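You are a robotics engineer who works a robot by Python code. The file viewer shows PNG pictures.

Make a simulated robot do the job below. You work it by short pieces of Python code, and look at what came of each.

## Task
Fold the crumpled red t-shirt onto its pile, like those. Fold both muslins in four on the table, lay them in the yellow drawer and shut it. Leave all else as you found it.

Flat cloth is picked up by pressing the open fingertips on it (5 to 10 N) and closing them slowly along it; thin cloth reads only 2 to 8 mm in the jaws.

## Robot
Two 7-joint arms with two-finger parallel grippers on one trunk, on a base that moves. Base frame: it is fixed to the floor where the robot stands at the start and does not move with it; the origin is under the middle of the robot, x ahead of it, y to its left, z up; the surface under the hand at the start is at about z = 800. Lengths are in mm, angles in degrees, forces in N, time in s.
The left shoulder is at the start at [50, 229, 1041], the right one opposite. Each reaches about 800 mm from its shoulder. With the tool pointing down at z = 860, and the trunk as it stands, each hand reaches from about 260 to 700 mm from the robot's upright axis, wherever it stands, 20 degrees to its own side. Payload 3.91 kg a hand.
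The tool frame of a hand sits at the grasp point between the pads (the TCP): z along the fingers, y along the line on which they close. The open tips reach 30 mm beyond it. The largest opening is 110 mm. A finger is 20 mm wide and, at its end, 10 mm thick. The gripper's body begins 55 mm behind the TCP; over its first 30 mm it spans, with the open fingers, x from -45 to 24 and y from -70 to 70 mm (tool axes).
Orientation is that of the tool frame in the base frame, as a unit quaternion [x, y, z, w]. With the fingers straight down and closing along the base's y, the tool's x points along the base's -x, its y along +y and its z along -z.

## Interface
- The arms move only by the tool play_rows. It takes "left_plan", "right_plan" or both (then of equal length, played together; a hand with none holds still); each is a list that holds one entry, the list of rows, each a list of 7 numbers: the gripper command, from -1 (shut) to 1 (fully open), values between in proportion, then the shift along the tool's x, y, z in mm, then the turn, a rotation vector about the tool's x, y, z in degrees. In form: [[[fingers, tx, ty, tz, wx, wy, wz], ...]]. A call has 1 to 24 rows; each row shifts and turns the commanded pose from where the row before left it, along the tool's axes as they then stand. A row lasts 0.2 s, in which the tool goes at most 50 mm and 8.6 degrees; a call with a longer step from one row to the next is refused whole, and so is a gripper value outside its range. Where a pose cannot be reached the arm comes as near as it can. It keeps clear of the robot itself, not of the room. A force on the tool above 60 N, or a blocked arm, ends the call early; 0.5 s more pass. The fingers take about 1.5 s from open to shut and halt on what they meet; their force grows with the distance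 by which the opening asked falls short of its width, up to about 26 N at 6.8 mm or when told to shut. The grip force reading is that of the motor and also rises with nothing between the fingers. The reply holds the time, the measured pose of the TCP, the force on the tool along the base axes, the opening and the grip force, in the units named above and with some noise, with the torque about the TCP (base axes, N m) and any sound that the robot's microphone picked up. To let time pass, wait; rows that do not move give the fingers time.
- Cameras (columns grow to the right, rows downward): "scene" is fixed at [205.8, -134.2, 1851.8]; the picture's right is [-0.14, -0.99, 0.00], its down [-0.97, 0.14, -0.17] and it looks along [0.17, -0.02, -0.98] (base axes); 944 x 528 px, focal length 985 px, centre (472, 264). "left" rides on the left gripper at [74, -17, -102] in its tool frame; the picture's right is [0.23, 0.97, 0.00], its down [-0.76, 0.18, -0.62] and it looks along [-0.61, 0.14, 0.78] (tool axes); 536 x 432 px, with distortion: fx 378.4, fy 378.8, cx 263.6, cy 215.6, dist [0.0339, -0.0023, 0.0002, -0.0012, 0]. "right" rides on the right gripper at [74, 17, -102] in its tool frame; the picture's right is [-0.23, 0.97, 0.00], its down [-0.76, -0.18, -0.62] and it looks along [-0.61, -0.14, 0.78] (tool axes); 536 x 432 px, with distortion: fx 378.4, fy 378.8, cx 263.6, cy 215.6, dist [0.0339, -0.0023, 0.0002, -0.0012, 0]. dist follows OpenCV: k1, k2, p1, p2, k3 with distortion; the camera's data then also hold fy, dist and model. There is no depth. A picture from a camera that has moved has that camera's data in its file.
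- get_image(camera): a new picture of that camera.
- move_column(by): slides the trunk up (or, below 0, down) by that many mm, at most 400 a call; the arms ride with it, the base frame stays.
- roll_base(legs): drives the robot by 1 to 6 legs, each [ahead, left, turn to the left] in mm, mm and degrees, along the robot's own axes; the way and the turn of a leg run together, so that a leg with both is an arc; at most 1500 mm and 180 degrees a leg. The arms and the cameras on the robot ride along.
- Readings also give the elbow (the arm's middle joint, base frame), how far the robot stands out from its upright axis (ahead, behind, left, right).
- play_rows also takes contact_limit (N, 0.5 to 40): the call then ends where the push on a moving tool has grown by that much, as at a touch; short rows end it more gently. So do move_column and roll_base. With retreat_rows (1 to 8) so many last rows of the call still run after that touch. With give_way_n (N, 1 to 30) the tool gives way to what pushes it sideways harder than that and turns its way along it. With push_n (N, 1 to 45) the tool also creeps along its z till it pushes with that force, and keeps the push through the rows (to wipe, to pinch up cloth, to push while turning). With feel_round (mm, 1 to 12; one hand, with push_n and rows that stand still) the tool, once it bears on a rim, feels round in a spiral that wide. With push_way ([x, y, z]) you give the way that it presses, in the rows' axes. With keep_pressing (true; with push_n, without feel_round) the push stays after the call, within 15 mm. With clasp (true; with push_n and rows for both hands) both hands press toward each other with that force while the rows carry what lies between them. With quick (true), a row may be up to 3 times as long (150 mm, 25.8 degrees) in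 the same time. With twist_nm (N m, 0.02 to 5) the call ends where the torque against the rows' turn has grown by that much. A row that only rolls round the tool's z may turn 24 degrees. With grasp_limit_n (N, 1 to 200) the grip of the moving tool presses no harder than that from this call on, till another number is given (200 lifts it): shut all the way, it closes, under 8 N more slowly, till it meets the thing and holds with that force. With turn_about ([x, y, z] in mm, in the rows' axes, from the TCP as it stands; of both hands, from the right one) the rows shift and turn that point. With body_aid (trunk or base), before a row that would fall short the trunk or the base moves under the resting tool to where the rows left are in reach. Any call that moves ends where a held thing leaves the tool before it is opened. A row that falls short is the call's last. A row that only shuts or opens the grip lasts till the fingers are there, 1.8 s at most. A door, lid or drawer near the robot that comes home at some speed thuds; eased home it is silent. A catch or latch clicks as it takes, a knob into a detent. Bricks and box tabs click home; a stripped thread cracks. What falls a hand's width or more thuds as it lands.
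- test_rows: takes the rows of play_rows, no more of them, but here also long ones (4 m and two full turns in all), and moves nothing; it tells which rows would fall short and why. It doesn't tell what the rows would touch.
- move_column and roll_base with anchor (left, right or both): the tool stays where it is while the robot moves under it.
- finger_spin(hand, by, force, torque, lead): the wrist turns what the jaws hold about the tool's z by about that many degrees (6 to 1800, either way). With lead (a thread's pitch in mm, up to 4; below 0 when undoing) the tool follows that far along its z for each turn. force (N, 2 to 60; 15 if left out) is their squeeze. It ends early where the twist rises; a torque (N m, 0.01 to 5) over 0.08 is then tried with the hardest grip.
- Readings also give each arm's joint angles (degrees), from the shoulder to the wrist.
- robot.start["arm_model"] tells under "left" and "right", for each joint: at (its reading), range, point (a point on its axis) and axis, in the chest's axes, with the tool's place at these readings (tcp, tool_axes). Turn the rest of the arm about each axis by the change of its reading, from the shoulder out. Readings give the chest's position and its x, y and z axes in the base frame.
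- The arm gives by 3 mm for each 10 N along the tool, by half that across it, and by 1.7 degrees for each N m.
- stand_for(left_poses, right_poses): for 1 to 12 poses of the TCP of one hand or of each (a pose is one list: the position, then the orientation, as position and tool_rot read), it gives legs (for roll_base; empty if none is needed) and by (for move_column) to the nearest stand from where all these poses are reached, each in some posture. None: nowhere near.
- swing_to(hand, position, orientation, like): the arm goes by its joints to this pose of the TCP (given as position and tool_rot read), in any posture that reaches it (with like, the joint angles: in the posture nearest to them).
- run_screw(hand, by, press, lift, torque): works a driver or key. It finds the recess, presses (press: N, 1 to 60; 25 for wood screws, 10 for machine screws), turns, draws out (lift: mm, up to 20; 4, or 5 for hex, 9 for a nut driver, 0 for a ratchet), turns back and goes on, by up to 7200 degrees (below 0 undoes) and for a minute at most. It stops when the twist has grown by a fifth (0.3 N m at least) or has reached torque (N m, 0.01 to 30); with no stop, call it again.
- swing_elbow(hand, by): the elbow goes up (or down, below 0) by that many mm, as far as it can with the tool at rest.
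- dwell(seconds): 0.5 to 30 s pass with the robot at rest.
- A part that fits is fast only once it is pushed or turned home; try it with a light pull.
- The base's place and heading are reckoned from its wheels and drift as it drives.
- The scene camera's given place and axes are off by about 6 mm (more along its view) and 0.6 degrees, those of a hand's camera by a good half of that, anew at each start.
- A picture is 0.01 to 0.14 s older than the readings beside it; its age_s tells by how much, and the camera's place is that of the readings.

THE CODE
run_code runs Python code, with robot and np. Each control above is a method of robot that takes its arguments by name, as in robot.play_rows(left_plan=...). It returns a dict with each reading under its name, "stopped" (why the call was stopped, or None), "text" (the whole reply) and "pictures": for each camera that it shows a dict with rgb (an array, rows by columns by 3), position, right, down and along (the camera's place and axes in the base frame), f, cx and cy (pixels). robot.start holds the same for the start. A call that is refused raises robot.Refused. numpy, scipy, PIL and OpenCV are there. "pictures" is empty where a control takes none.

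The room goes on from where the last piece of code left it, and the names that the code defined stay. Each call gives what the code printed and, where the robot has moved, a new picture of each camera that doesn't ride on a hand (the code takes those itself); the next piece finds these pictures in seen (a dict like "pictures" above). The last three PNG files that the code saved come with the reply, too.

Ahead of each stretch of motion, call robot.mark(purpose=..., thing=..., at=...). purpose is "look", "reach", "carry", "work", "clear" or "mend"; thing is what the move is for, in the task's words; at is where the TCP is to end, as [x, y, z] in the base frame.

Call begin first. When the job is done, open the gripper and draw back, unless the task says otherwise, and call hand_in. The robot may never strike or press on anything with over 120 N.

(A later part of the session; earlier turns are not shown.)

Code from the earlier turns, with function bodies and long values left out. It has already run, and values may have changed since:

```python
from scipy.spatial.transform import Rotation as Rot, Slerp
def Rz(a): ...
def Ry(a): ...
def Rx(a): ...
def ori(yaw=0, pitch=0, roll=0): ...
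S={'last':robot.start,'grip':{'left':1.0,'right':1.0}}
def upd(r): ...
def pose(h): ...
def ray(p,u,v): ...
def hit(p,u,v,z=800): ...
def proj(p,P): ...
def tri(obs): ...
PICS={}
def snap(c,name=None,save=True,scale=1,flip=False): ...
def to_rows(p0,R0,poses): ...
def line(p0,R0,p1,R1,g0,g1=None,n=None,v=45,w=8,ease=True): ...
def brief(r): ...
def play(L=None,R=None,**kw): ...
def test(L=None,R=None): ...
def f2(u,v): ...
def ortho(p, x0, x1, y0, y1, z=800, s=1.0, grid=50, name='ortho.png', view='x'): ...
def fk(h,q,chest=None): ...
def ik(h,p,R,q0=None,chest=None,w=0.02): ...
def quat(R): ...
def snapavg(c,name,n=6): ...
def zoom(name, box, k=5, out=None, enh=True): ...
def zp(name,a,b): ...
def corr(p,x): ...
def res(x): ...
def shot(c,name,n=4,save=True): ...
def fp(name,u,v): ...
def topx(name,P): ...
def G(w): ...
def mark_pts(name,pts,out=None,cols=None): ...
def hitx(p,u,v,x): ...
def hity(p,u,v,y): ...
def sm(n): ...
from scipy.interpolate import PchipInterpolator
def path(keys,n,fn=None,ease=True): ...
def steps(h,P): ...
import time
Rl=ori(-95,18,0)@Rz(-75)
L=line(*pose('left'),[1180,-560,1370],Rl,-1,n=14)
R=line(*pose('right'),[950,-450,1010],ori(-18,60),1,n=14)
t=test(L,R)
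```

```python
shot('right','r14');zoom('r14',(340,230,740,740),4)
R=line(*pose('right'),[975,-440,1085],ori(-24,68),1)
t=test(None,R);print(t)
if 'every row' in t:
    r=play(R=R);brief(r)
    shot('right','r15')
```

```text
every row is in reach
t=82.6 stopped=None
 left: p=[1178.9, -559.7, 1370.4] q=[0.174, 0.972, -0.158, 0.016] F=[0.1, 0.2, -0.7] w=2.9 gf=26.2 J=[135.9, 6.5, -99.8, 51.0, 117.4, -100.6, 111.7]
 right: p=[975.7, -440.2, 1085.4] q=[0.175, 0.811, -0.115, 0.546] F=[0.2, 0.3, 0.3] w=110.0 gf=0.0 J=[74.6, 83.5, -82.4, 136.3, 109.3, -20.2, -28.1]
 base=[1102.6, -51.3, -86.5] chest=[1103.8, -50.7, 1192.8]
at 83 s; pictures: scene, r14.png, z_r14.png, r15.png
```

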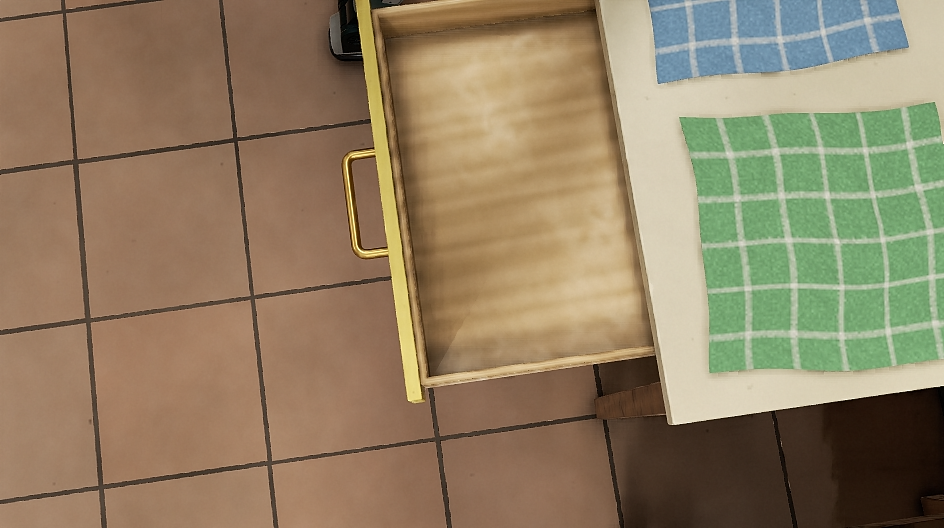

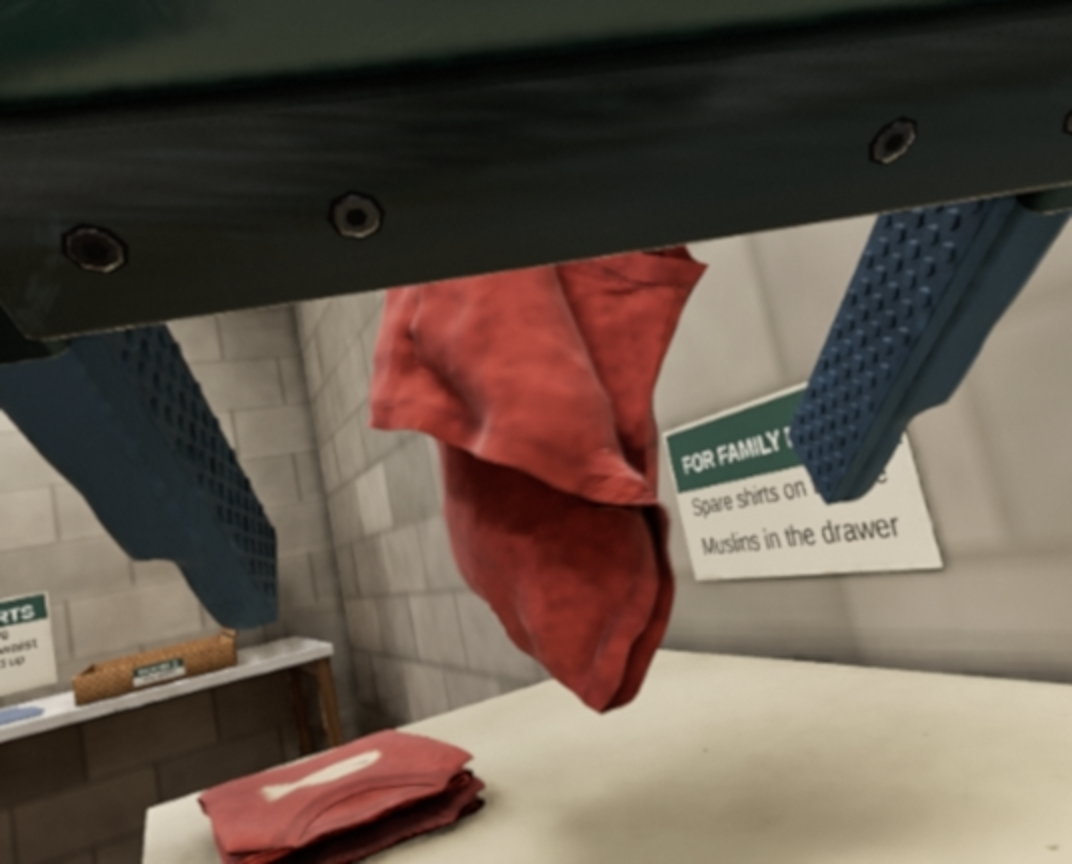

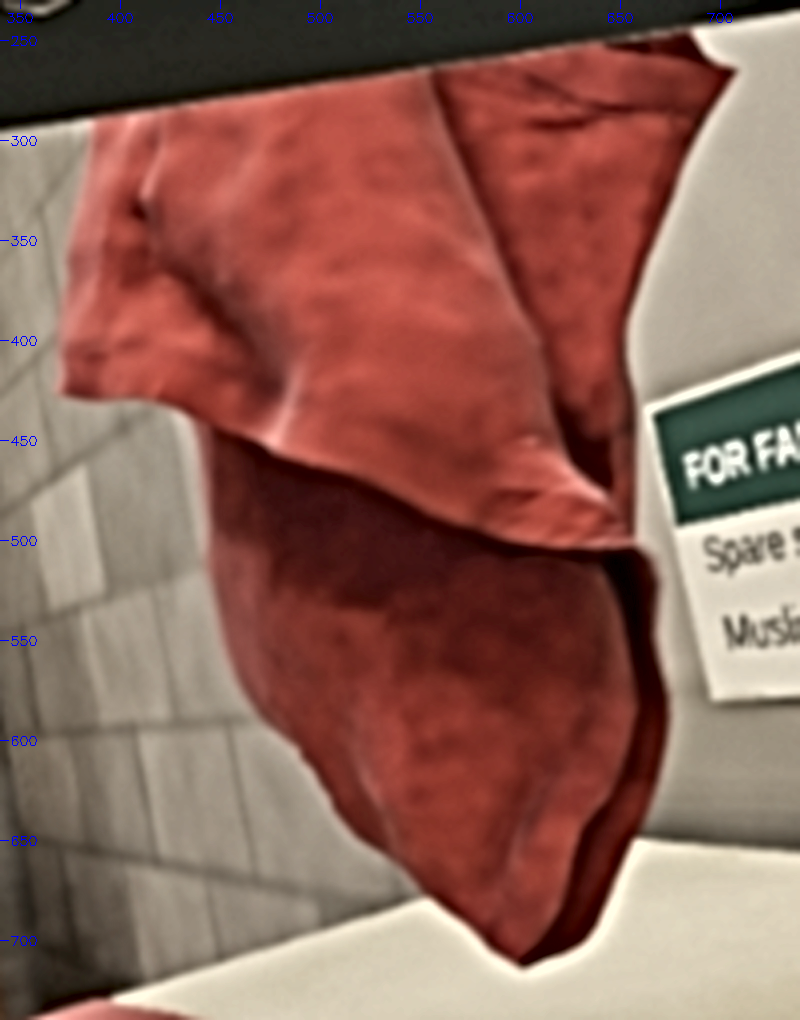

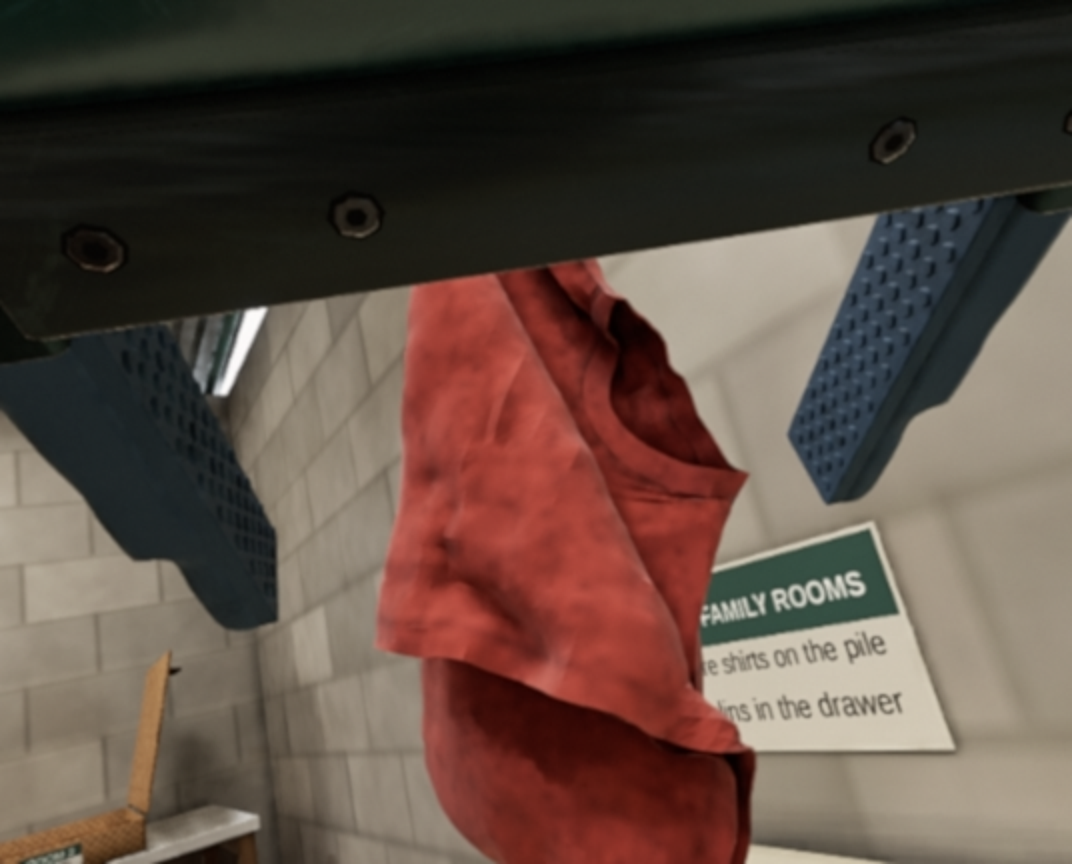

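```python
for n,a,b in [('hem cornerA',(371,427),(378,647)),('neck pt',(707,264),(748,473)),('hem right',(655,502),(745,746)),('crease',(478,452),(556,690)),('dimple',(413,333),(446,543))]:
    X,e=tri([fp('r14',*a),fp('r15',*b)]);print(n,X,np.round(e,1))
print([hitx(*fp('r14',602,712),x) for x in (1100,1150,1200,1250)])
print([hitx(*fp('r15',622,298),x) for x in (1100,1150,1200,1250)])
shot('left','l15');shot('right','r15b')
zoom('r15',(340,240,800,864),3)
```

```text
hem cornerA [1242.7 -487.5 1066. ] [1. 1.]
neck pt [1122.5 -637.1 1105.6] [0.1 0.1]
hem right [1102.4 -569.1  997.9] [4.4 4.4]
crease [1110.3 -500.1 1031.4] [6. 6.]
dimple [1175.4 -500.9 1098.7] [3.1 3.1]
[array([1100. , -521.1,  922.5]), array([1150. , -545.5,  909.2]), array([1200. , -569.9,  895.9]), array([1250. , -594.3,  882.6])]
[array([1100. , -570.8, 1182.3]), array([1150. , -614.5, 1211.1]), array([1200. , -658.2, 1239.9]), array([1250. , -702. , 1268.6])]
at 83 s; pictures: l15.png, r15b.png, z_r15.png
```

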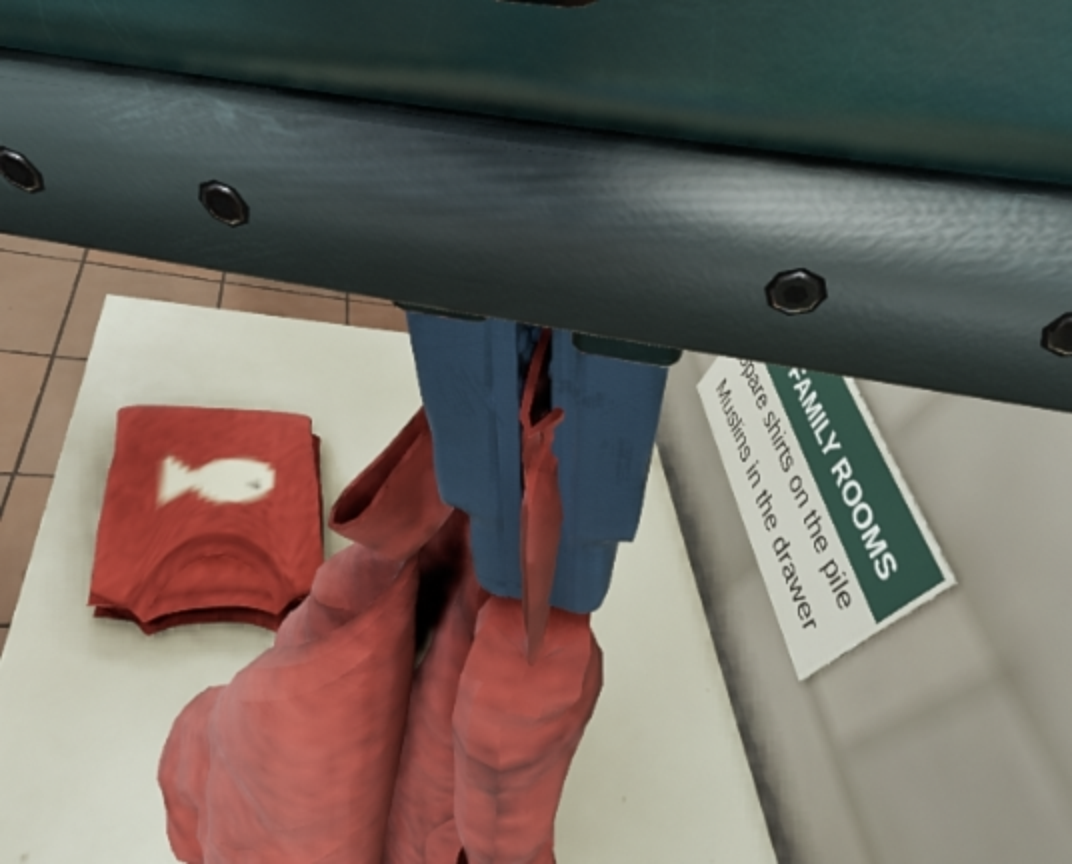

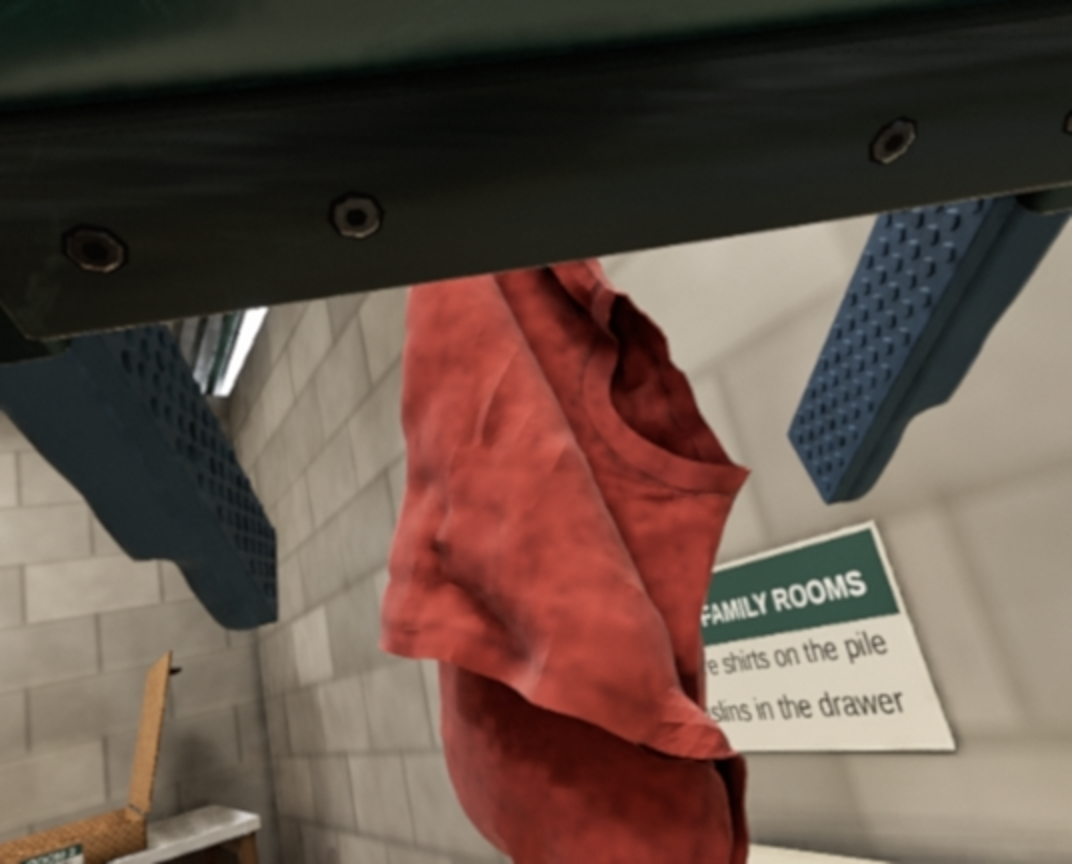

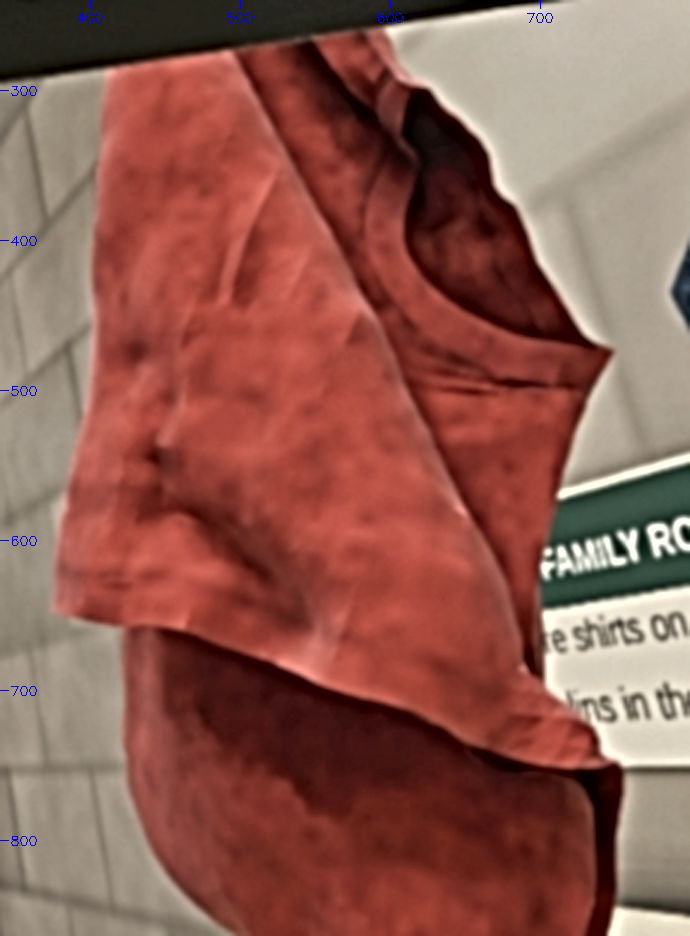

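```python
Rl=ori(-95,18,0)@Rz(-10)
L=line(*pose('left'),[1180,-560,1370],Rl,-1,n=22)
R=line(*pose('right'),[975,-455,1040],ori(-20,62),1,n=22)
t=test(L,R);print(t)
if 'every row' in t:
    robot.mark(purpose='work',thing='red t-shirt: turn the free shoulder to the right hand',at=[1180,-560,1370])
    r=play(L=L,R=R);r=upd(robot.dwell(seconds=3));brief(r)
    shot('right','r16',n=2);shot('left','l16',n=2)
```

```text
every row is in reach
t=91.1 stopped=None
 left: p=[1180.1, -559.6, 1370.3] q=[0.665, 0.73, -0.125, 0.092] F=[-0.2, 0.0, -0.8] w=2.9 gf=25.8 J=[133.3, 6.8, -94.0, 50.5, 112.7, -103.3, 48.3]
 right: p=[975.5, -455.5, 1040.4] q=[0.152, 0.843, -0.091, 0.508] F=[0.1, 0.1, 0.2] w=110.0 gf=0.0 J=[71.2, 78.4, -83.5, 129.7, 110.4, -25.1, -35.3]
 base=[1102.6, -51.3, -86.5] chest=[1104.2, -50.5, 1192.2]
at 91 s; pictures: scene, r16.png, l16.png
```

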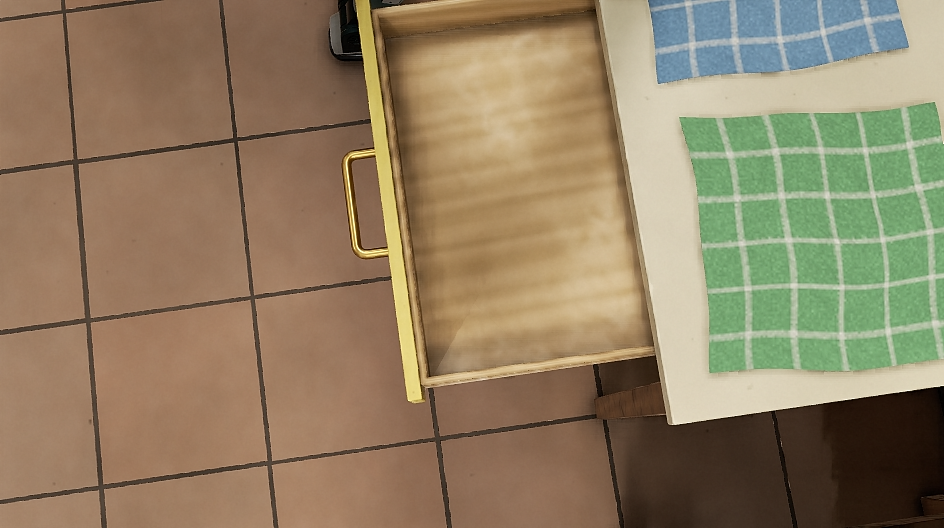

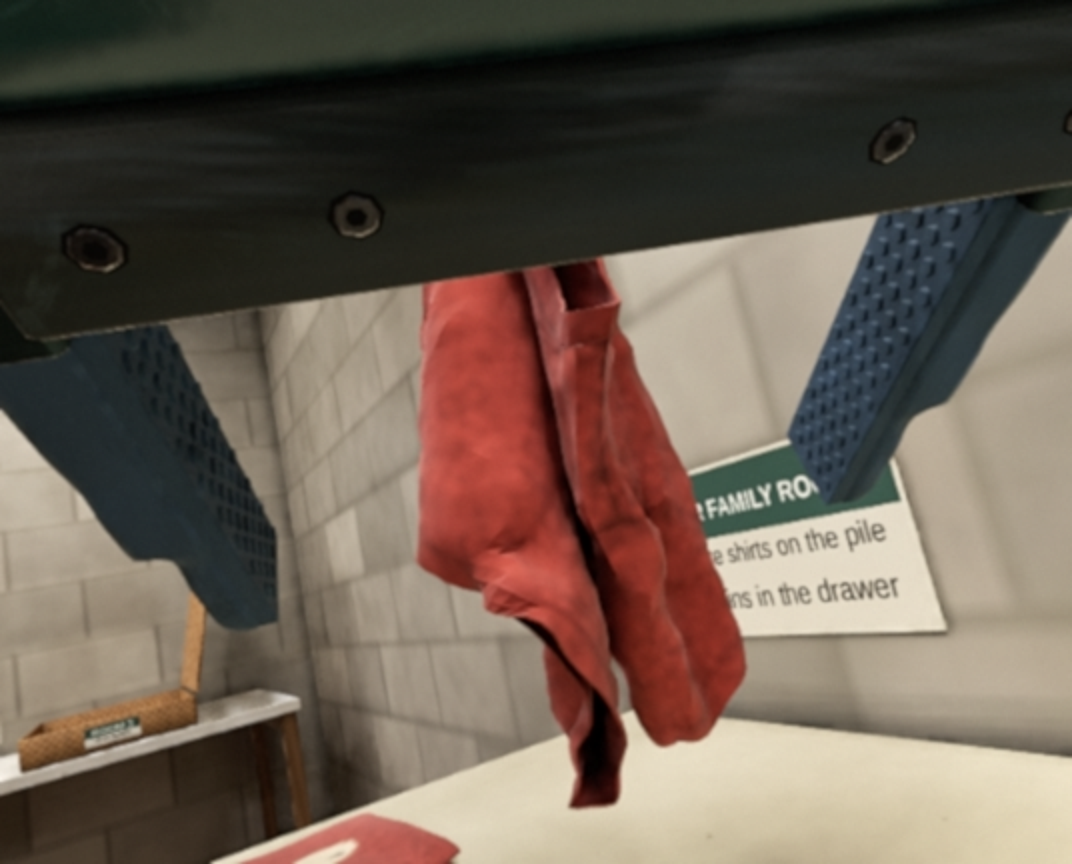

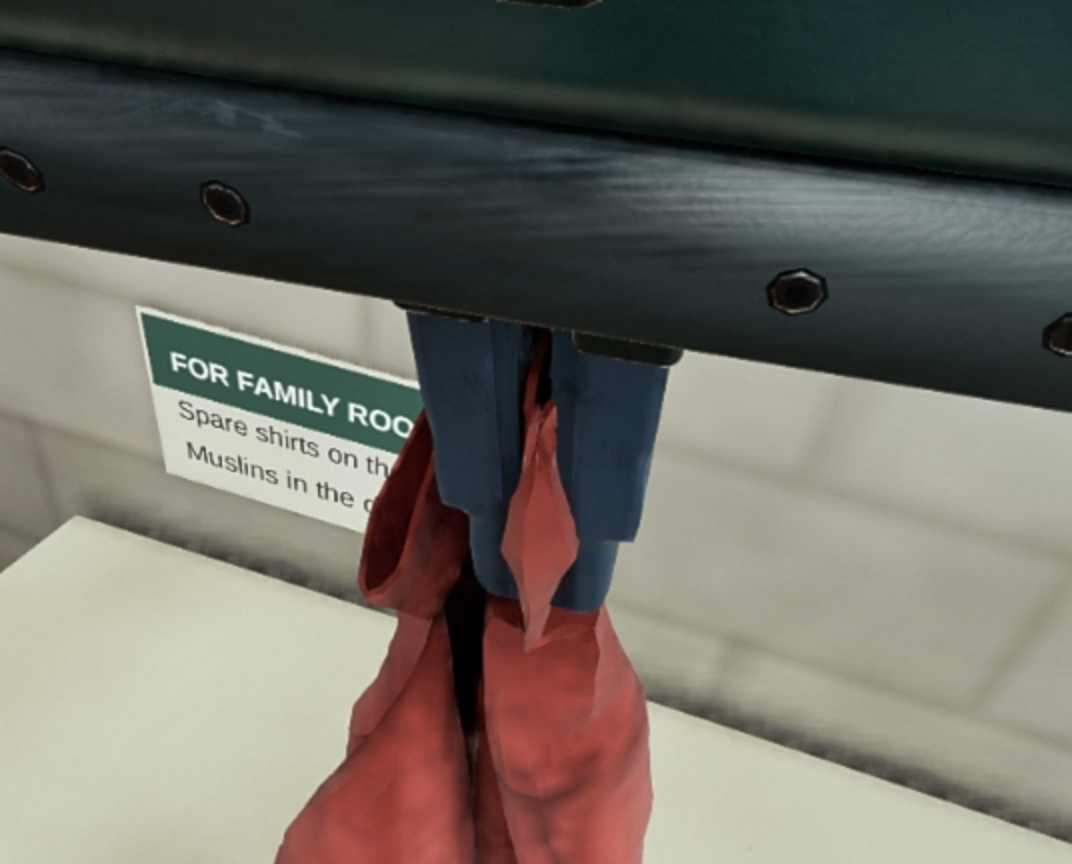

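```python
for n,uv in [('neck',(612,305)),('armhole',(625,520)),('mid',(660,610)),('cuff',(690,738))]:
    print(n,[hitx(*fp('r16',*uv),x) for x in (1090,1120,1150,1180)])
shot('right','r16b',n=2,save=False)
print(np.abs(PICS['r16b']['rgb'].astype(int)-PICS['r16']['rgb']).max(2).__gt__(40).sum())
R=line(*pose('right'),[1010,-550,1000],ori(-2,72),1,G(70))
t=test(None,R);print(t)
if 'every row' in t:
    robot.mark(purpose='reach',thing='second shoulder of the red t-shirt',at=[1110,-560,990])
    r=play(R=R);brief(r)
    shot('right','r17',n=2)
```

```text
neck [array([1090. , -555.5, 1107. ]), array([1120. , -577.2, 1118.8]), array([1150. , -598.8, 1130.6]), array([1180. , -620.5, 1142.4])]
armhole [array([1090. , -540.3, 1026.8]), array([1120., -560., 1028.]), array([1150. , -579.6, 1029.1]), array([1180. , -599.3, 1030.2])]
mid [array([1090. , -546.4,  994.2]), array([1120. , -566.8,  991. ]), array([1150. , -587.3,  987.8]), array([1180. , -607.7,  984.6])]
cuff [array([1090. , -546.7,  951.4]), array([1120. , -567.2,  942.5]), array([1150. , -587.7,  933.6]), array([1180. , -608.2,  924.7])]
0
every row is in reach
t=92.7 stopped=None
 left: p=[1180.2, -559.5, 1370.3] q=[0.665, 0.73, -0.125, 0.092] F=[-0.1, -0.1, -0.6] w=2.9 gf=26.3 J=[133.3, 6.8, -94.0, 50.5, 112.7, -103.3, 48.3]
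 right: p=[1010.0, -549.8, 999.5] q=[0.009, 0.809, -0.008, 0.588] F=[0.1, 0.0, 0.2] w=69.7 gf=0.1 J=[60.2, 53.5, -72.6, 91.7, 144.1, -48.5, -82.7]
 base=[1102.6, -51.3, -86.5] chest=[1104.3, -50.4, 1192.2]
at 93 s; pictures: scene, r17.png
```

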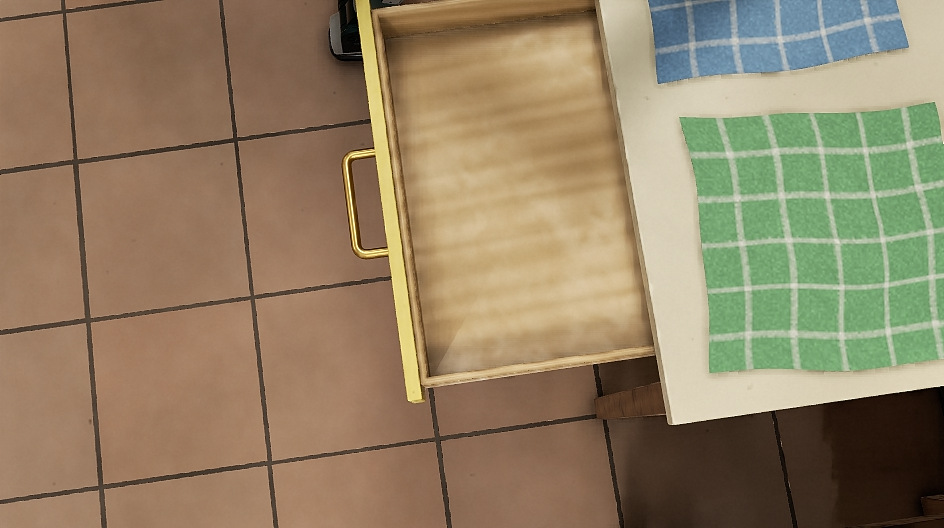

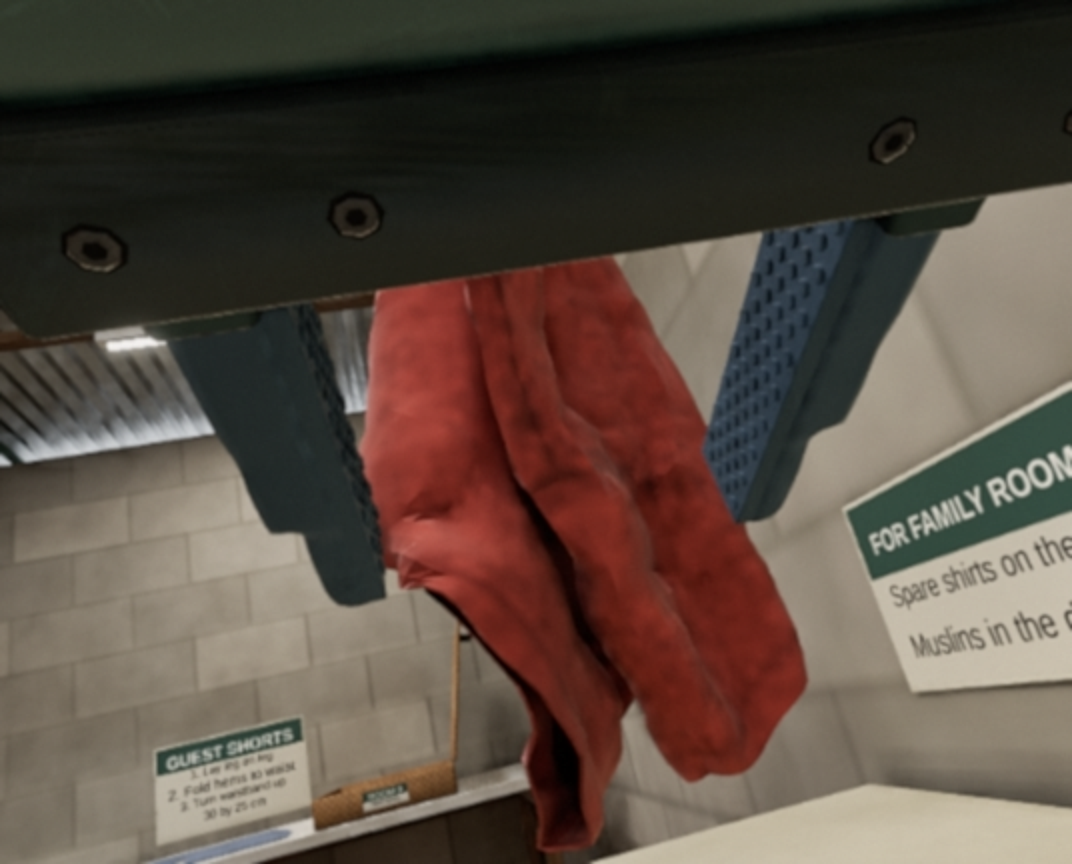

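```python
shot('right','r17',n=8,save=False)
for n,a,b in [('cuff',(662,745),(692,780)),('cuff2',(700,740),(740,773)),('side',(746,668),(807,682)),('kink',(662,598),(655,572)),('arm',(635,522),(578,468)),('hem bump',(487,607),(402,582)),('hem low',(571,806),(540,850)),('hem mark',(500,550),(430,517)),('notch',(614,658),(636,700))]:
    X,e=tri([fp('r16',*a),fp('r17',*b)]);print(n,X,np.round(e,1))
zoom('r16',(400,250,780,830),3);zoom('r17',(350,250,830,864),3)
```

```text
cuff [1205.4 -608.1  918.4] [0.3 0.3]
cuff2 [1194.7 -623.8  917.8] [0. 0.]
side [1190.1 -658.6  943.9] [0.7 0.7]
kink [1170.2 -604.6  991.9] [1.5 1.5]
arm [1140.1 -578.9 1028.3] [1.5 1.5]
hem bump [1162.6 -512.8 1005.8] [0.8 0.8]
hem low [1190.4 -545.2  911.4] [0.9 0.9]
hem mark [1167.9 -525.9 1028.1] [1.3 1.3]
notch [1225.1 -600.6  956. ] [6.4 6.4]
at 93 s; pictures: z_r16.png, z_r17.png
```

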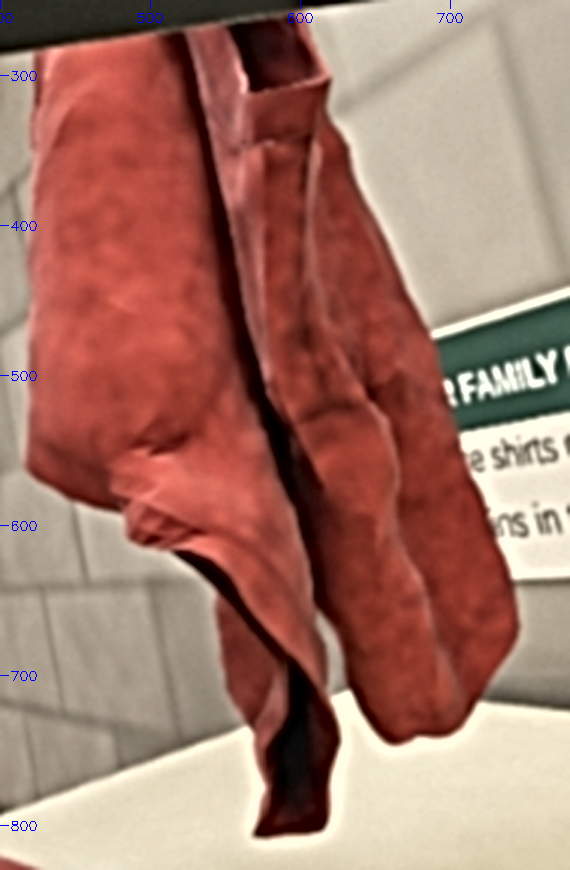

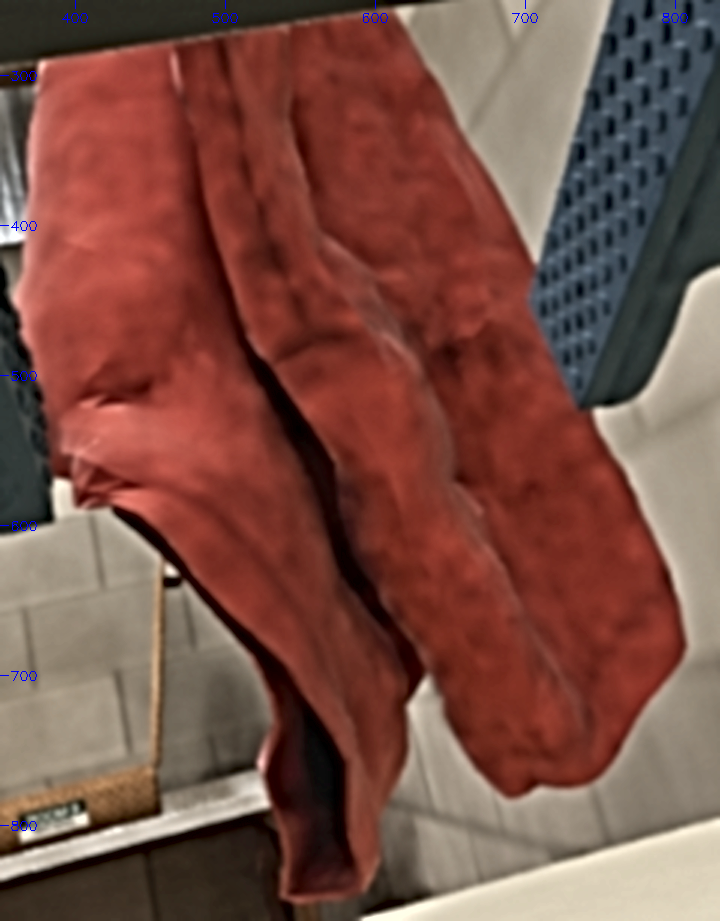

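```python
Rg=ori(-30,80);a=Rg[:,2]
tip=np.array([1188,-609,982.]);tgt=tip-30*a;pre=tgt-55*a
R=line(*pose('right'),pre,Rg,G(70),G(50))
t=test(None,R+line(pre,Rg,tgt,Rg,G(50)));print(t,tgt,pre)
if 'every row' in t:
    robot.mark(purpose='reach',thing='second shoulder of the red t-shirt',at=tgt.tolist())
    r=play(R=R);brief(r)
    shot('right','r18',n=3)
    y=Rg[:,1]
    mark_pts('r18',[[1140,-579,1028],[1165,-594,985],[1198,-616,918],tip+25*y,tip-25*y,tip-25*a+25*y,tip-25*a-25*y])
```

```text
every row is in reach [1162.4 -594.2  987.2] [1115.5 -567.1  996.8]
t=94.2 stopped=None
 left: p=[1180.1, -559.6, 1370.3] q=[0.665, 0.73, -0.125, 0.092] F=[-0.1, -0.1, -0.6] w=2.9 gf=25.9 J=[133.3, 6.8, -94.0, 50.5, 112.7, -103.3, 48.3]
 right: p=[1115.6, -568.0, 996.6] q=[0.199, 0.74, -0.165, 0.621] F=[0.1, 0.3, 0.3] w=51.4 gf=0.1 J=[70.1, 43.9, -95.3, 105.4, 133.5, 9.0, -61.0]
 base=[1102.6, -51.3, -86.5] chest=[1104.3, -50.5, 1192.2]
at 94 s; pictures: scene, r18.png
```

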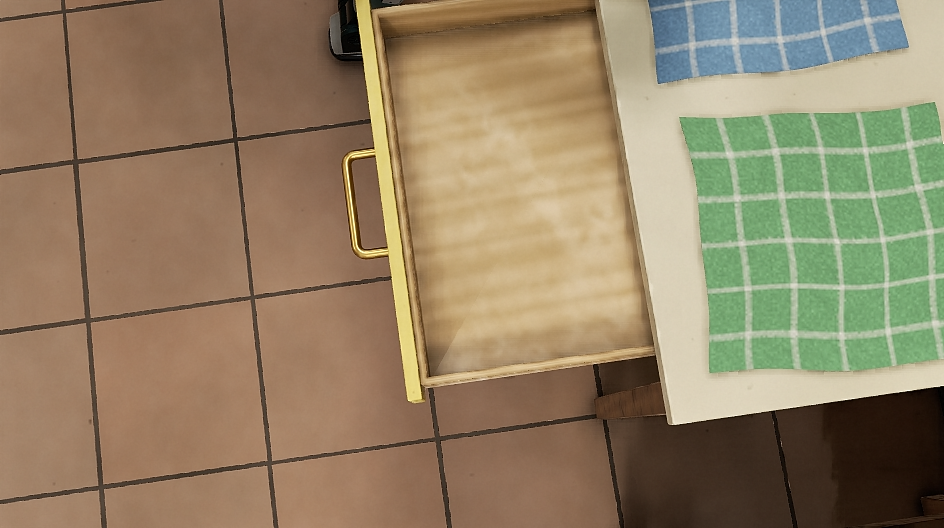

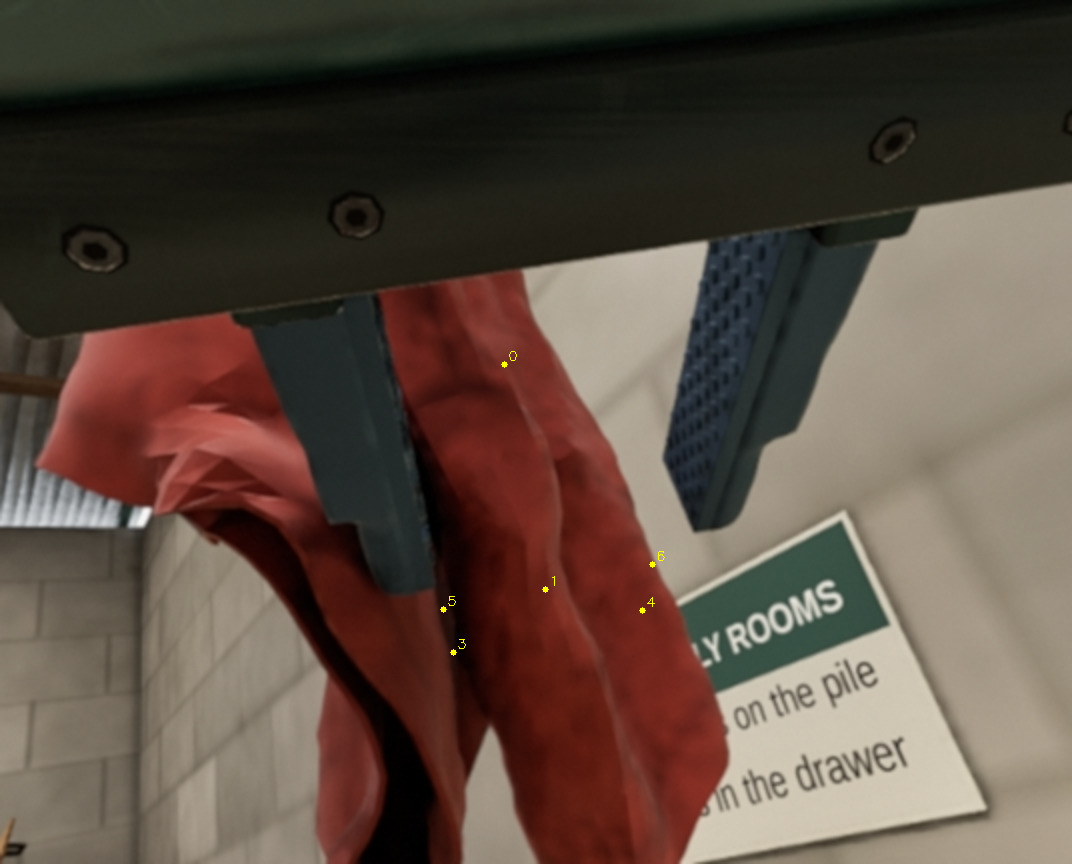

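```python
tgt2=tgt-6*Rg[:,1]
R=line(*pose('right'),tgt2-35*a,Rg,G(50),n=2,ease=False)+line(tgt2-35*a,Rg,tgt2,Rg,G(50),n=3,ease=False)
r=play(R=R+[(tgt2,Rg,-1)]);brief(r)
shot('right','r19',n=2)
```

```text
t=98.0 stopped=None
 left: p=[1180.2, -559.6, 1370.3] q=[0.665, 0.73, -0.125, 0.092] F=[-0.3, 0.0, -0.7] w=2.9 gf=26.5 J=[133.3, 6.8, -94.0, 50.5, 112.7, -103.3, 48.3]
 right: p=[1158.7, -599.5, 987.8] q=[0.199, 0.739, -0.169, 0.621] F=[0.2, 0.2, 0.1] w=2.5 gf=26.0 J=[70.2, 34.0, -94.9, 94.8, 133.0, 8.6, -59.7]
 base=[1102.6, -51.3, -86.5] chest=[1104.3, -50.5, 1192.2]
at 98 s; pictures: scene, r19.png
```

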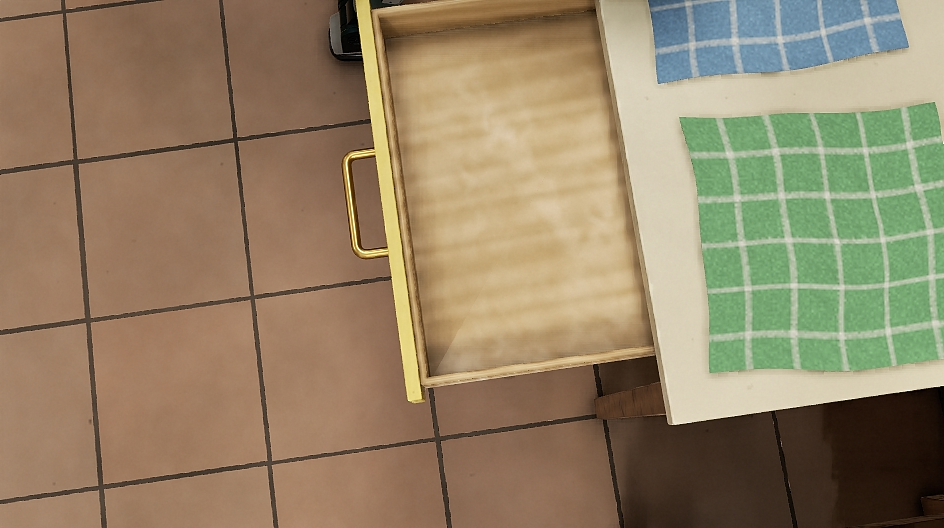

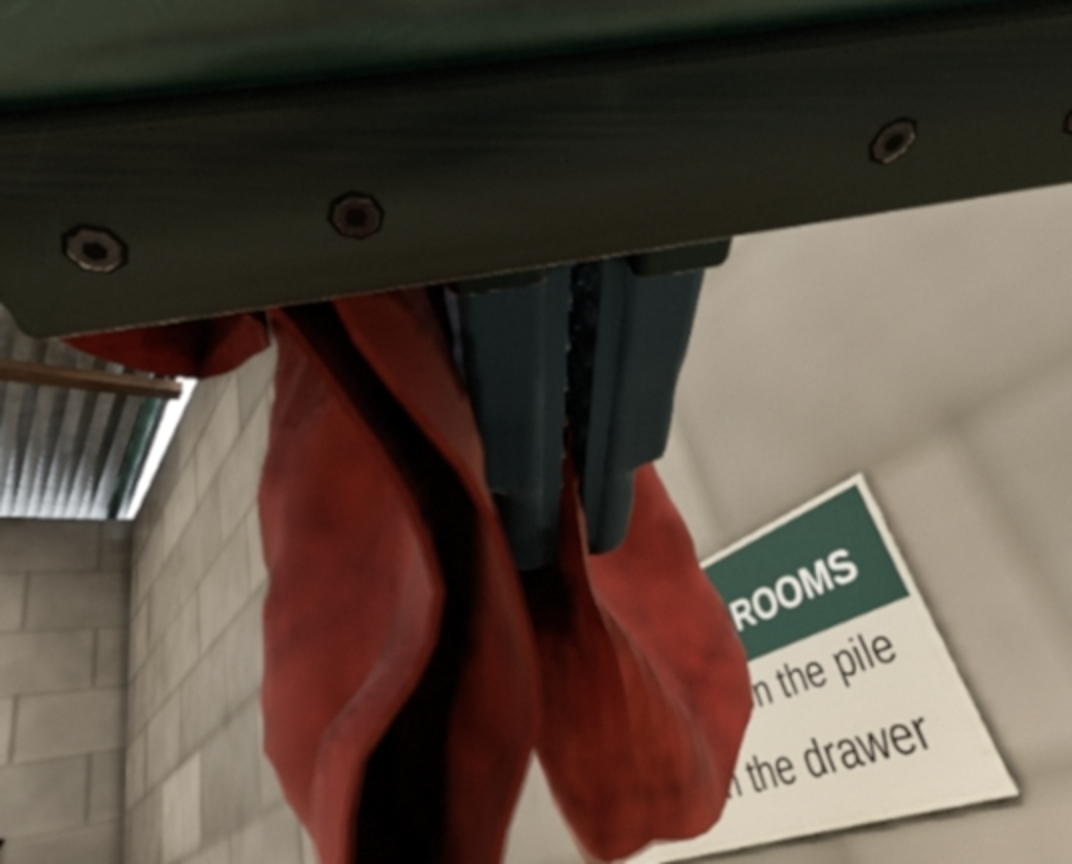

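```python
def tipkeys(keys,n,ease=True):
    """keys: (t, tip xyz, R, grip); position pchip, rotation slerp; returns TCP poses"""
    T=np.array([k[0] for k in keys],float);f=PchipInterpolator(T,np.array([k[1] for k in keys],float))
    sl=Slerp(T,Rot.from_matrix(np.array([k[2] for k in keys])));Gs=[k[3] for k in keys];out=[]
    for s in (sm(n) if ease else np.arange(1,n+1)/n):
        t=min(T[0]+s*(T[-1]-T[0]),T[-1]);R=sl(t).as_matrix();out.append((f(t)-30*R[:,2],R,float(np.interp(t,T,Gs))))
    return out
def tipof(h):
    p,R=pose(h);return p+30*R[:,2]
def rebase(P,new,dz=0):
    x,y,hd=S['last']['robot x, y, heading'];Q=Rz(hd-new[2])
    return [(Q@(p-[new[0],new[1],0])+[x,y,-dz],Q@R,g) for p,R,g in P]
def dirori(d,ydir):
    z=np.array(d,float);z/=np.linalg.norm(z);y=np.array(ydir,float);y-=z*(y@z);y/=np.linalg.norm(y);return np.stack([np.cross(y,z),y,z],1)
yc=-552;hs=177
def layplan(x0=900,x1=1290):
    Ls=[(0,tipof('left'),pose('left')[1],-1),(0.5,[1170,-650,1290],dirori([-.25,-.45,-1],[1,0.5,0]),-1),(1,[x0+20,yc-hs-8,1160],dirori([-.75,-.8,-.65],[1,0,0]),-1)]
    Rs=[(0,tipof('right'),pose('right')[1],-1),(0.5,[1010,-480,1110],ori(-45,45),-1),(1,[x0,yc+hs-8,1160],ori(-88,15),-1)]
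    Ll=[(0,Ls[-1][1],Ls[-1][2],-1),(0.15,[x0+25,yc-hs-8,1105],dirori([-.7,-.75,-.7],[1,0,0]),-1),(0.55,[(x0+x1)/2+10,yc-hs,930],dirori([-.45,-.6,-1],[1,0,0]),-1),(1,[x1+6,yc-hs+7,815],dirori([-.3,-.45,-1],[1,0,0]),-1)]
    Rl=[(0,Rs[-1][1],Rs[-1][2],-1),(0.15,[x0+10,yc+hs-8,1105],ori(-88,15),-1),(0.55,[(x0+x1)/2,yc+hs,930],ori(-88,5,15),-1),(1,[x1-6,yc+hs+7,815],ori(-88,0,40),-1)]
    return tipkeys(Ls,20),tipkeys(Rs,20),tipkeys(Ll,22),tipkeys(Rl,22)
L1,R1,L2,R2=layplan()
for new in [(1102.6,-51.3,-86.5),(1090,-100,-88),(1130,-100,-88),(1130,-100,-98)]:
    print(new,test(rebase(L1+L2,new),rebase(R1+R2,new)))
```

```text
(1102.6, -51.3, -86.5) right hand would fall short: row 4, 5, 6, 7, 8, 9, 10, 11, 12, 13, 14, 15, 16, 17, 18, 19, 20, 21, 22, 23 (row 4: joint 3, 5 at its end (1 is at the shoulder); short by 9.0 mm and 2.0 degrees; another posture of the arm reaches the last pose; with body_aid the robot looks for a place from which the rows are in reach)
(1090, -100, -88) right hand would fall short: row 4, 5, 6, 7, 8, 9, 10, 11, 12, 13, 14, 15, 16, 17, 18, 19, 20, 21, 22, 23 (row 4: joint 3, 5 at its end (1 is at the shoulder); short by 14.0 mm and 2.0 degrees; another posture of the arm reaches the last pose; with body_aid the robot looks for a place from which the rows are in reach)
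(1130, -100, -88) right hand would fall short: row 4, 5, 6, 7, 8, 9, 10, 11, 12, 13, 14, 15, 16, 17, 18, 19, 20, 21, 22, 23 (row 4: joint 3, 5 at its end (1 is at the shoulder); short by 21.0 mm and 4.0 degrees; another posture of the arm reaches the last pose; with body_aid the robot looks for a place from which the rows are in reach)
(1130, -100, -98) right hand would fall short: row 5, 6, 7, 8, 9, 10, 11, 12, 13, 14, 15, 16, 17, 18, 19, 20 (row 5: joint 3, 5 at its end (1 is at the shoulder); short by 23.0 mm and 4.0 degrees; another posture of the arm reaches the last pose; with body_aid the robot looks for a place from which the rows are in reach)
at 99 s; pictures: scene
```

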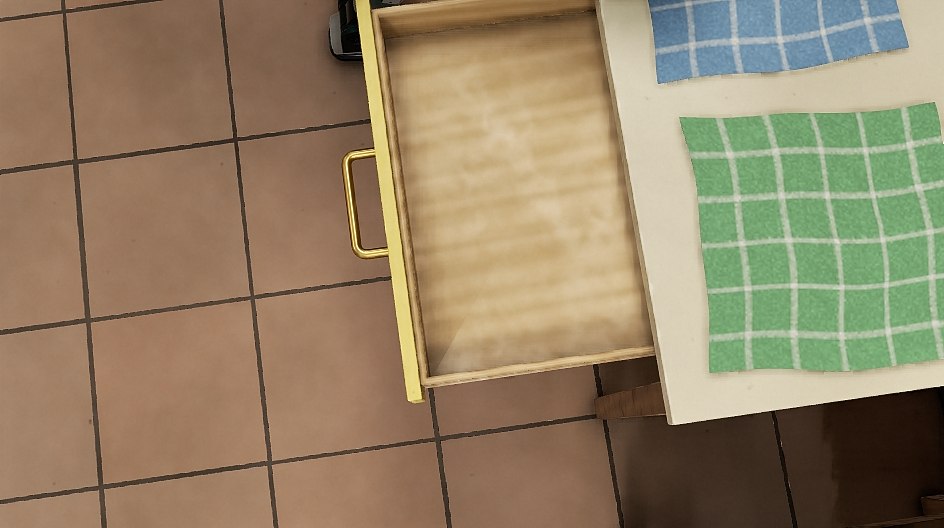

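```python
def layplan(x0=900,x1=1290):
    Ls=[(0,tipof('left'),pose('left')[1],-1),(0.25,[1180,-590,1335],dirori([-.05,-.35,-1],[1,0.25,0]),-1),(0.6,[1150,-660,1280],dirori([-.3,-.5,-1],[1,0.35,0]),-1),(1,[x0+20,yc-hs-8,1160],dirori([-.75,-.8,-.65],[1,0,0]),-1)]
    Rs=[(0,tipof('right'),pose('right')[1],-1),(0.25,[1100,-580,1015],ori(-16,58),-1),(0.6,[985,-480,1120],ori(-40,25),-1),(1,[x0,yc+hs-8,1160],ori(-88,5),-1)]
    Ll=[(0,Ls[-1][1],Ls[-1][2],-1),(0.15,[x0+25,yc-hs-8,1105],dirori([-.7,-.75,-.7],[1,0,0]),-1),(0.55,[(x0+x1)/2+10,yc-hs,930],dirori([-.45,-.6,-1],[1,0,0]),-1),(1,[x1+6,yc-hs+7,815],dirori([-.3,-.45,-1],[1,0,0]),-1)]
    Rl=[(0,Rs[-1][1],Rs[-1][2],-1),(0.15,[x0+10,yc+hs-8,1105],ori(-88,5),-1),(0.55,[(x0+x1)/2,yc+hs,930],ori(-88,0,15),-1),(1,[x1-6,yc+hs+7,815],ori(-88,0,40),-1)]
    return tipkeys(Ls,22),tipkeys(Rs,22),tipkeys(Ll,22),tipkeys(Rl,22)
L1,R1,L2,R2=layplan()
print(steps('left',L1+L2),steps('right',R1+R2))
for new in [(1102.6,-51.3,-86.5),(1090,-100,-88),(1130,-100,-88),(1130,-100,-98)]:
    print(new,test(rebase(L1+L2,new),rebase(R1+R2,new)))
print([round(np.linalg.norm(l[0]+30*l[1][:,2]-r_[0]-30*r_[1][:,2])) for l,r_ in zip(L1+L2,R1+R2)])
```

```text
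(np.float64(42.1), np.float64(5.1)) (np.float64(35.7), np.float64(6.3))
(1102.6, -51.3, -86.5) every row is in reach
(1090, -100, -88) every row is in reach
(1130, -100, -88) right hand would fall short: row 16, 17 (row 16: joint 4 at its end (1 is at the shoulder); short by 10.0 mm and 1.0 degrees; another posture of the arm reaches the last pose; with body_aid the robot looks for a place from which the rows are in reach)
(1130, -100, -98) every row is in reach
[360, 356, 350, 343, 336, 329, 320, 309, 297, 289, 285, 286, 292, 298, 303, 306, 310, 316, 324, 336, 348, 355, 355, 355, 354, 354, 354, 354, 354, 354, 354, 354, 354, 354, 354, 354, 354, 354, 354, 354, 354, 354, 354, 354]
at 99 s; pictures: scene
```

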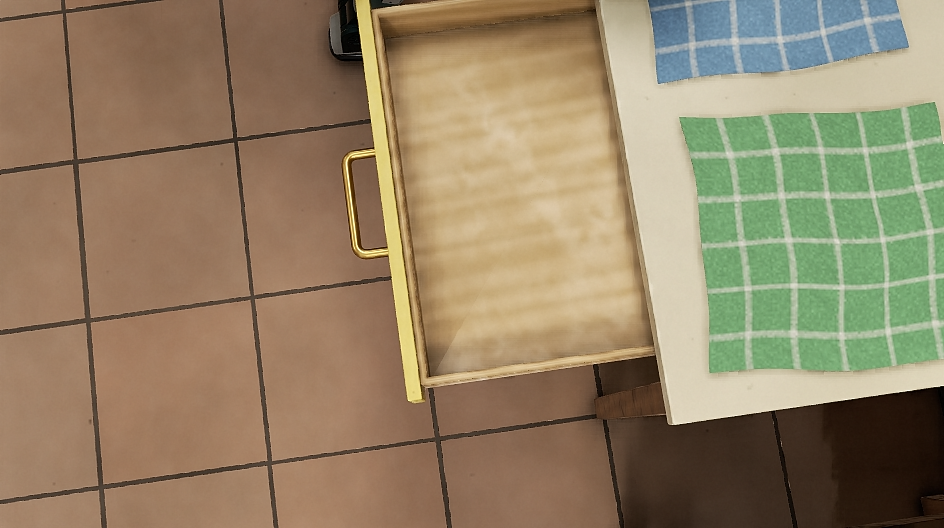

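```python
x0=925
Ls=[(0,tipof('left'),pose('left')[1],-1),(0.25,[1180,-590,1345],dirori([-.05,-.35,-1],[1,0.25,0]),-1),(0.6,[1150,-680,1310],dirori([-.3,-.55,-1],[1,0.35,0]),-1),(1,[x0+6,yc-hs-6,1215],dirori([-.75,-.8,-.6],[1,0,0]),-1)]
Rs=[(0,tipof('right'),pose('right')[1],-1),(0.25,[1100,-580,1025],ori(-16,58),-1),(0.6,[975,-470,1150],ori(-40,25),-1),(1,[x0-6,yc+hs-6,1215],ori(-88,5),-1)]
L1,R1=tipkeys(Ls,24),tipkeys(Rs,24)
t=test(L1,R1);print(t,max(np.linalg.norm(l[0]+30*l[1][:,2]-r_[0]-30*r_[1][:,2]) for l,r_ in zip(L1,R1)))
if 'every row' in t:
    robot.mark(purpose='work',thing='red t-shirt: spread it by the shoulders',at=L1[-1][0].tolist())
    r=play(L=L1,R=R1);r=upd(robot.dwell(seconds=1.5));brief(r)
    shot('right','r20',n=2);shot('left','l20',n=2)
```

```text
every row is in reach 360.68547993142755
t=105.9 stopped=None
 left: p=[948.7, -715.1, 1229.0] q=[0.701, 0.501, -0.498, 0.101] F=[-0.3, 1.6, -0.3] w=2.9 gf=26.3 J=[105.1, -12.6, -91.2, 37.6, 96.4, -38.1, 31.2]
 right: p=[920.5, -377.9, 1245.0] q=[0.693, 0.719, -0.034, 0.029] F=[0.4, -1.7, -0.5] w=2.5 gf=25.9 J=[152.3, 51.0, -111.5, 118.2, 131.3, -96.9, 64.2]
 base=[1102.6, -51.3, -86.5] chest=[1104.2, -50.5, 1192.5]
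at 106 s; pictures: scene, r20.png, l20.png
```

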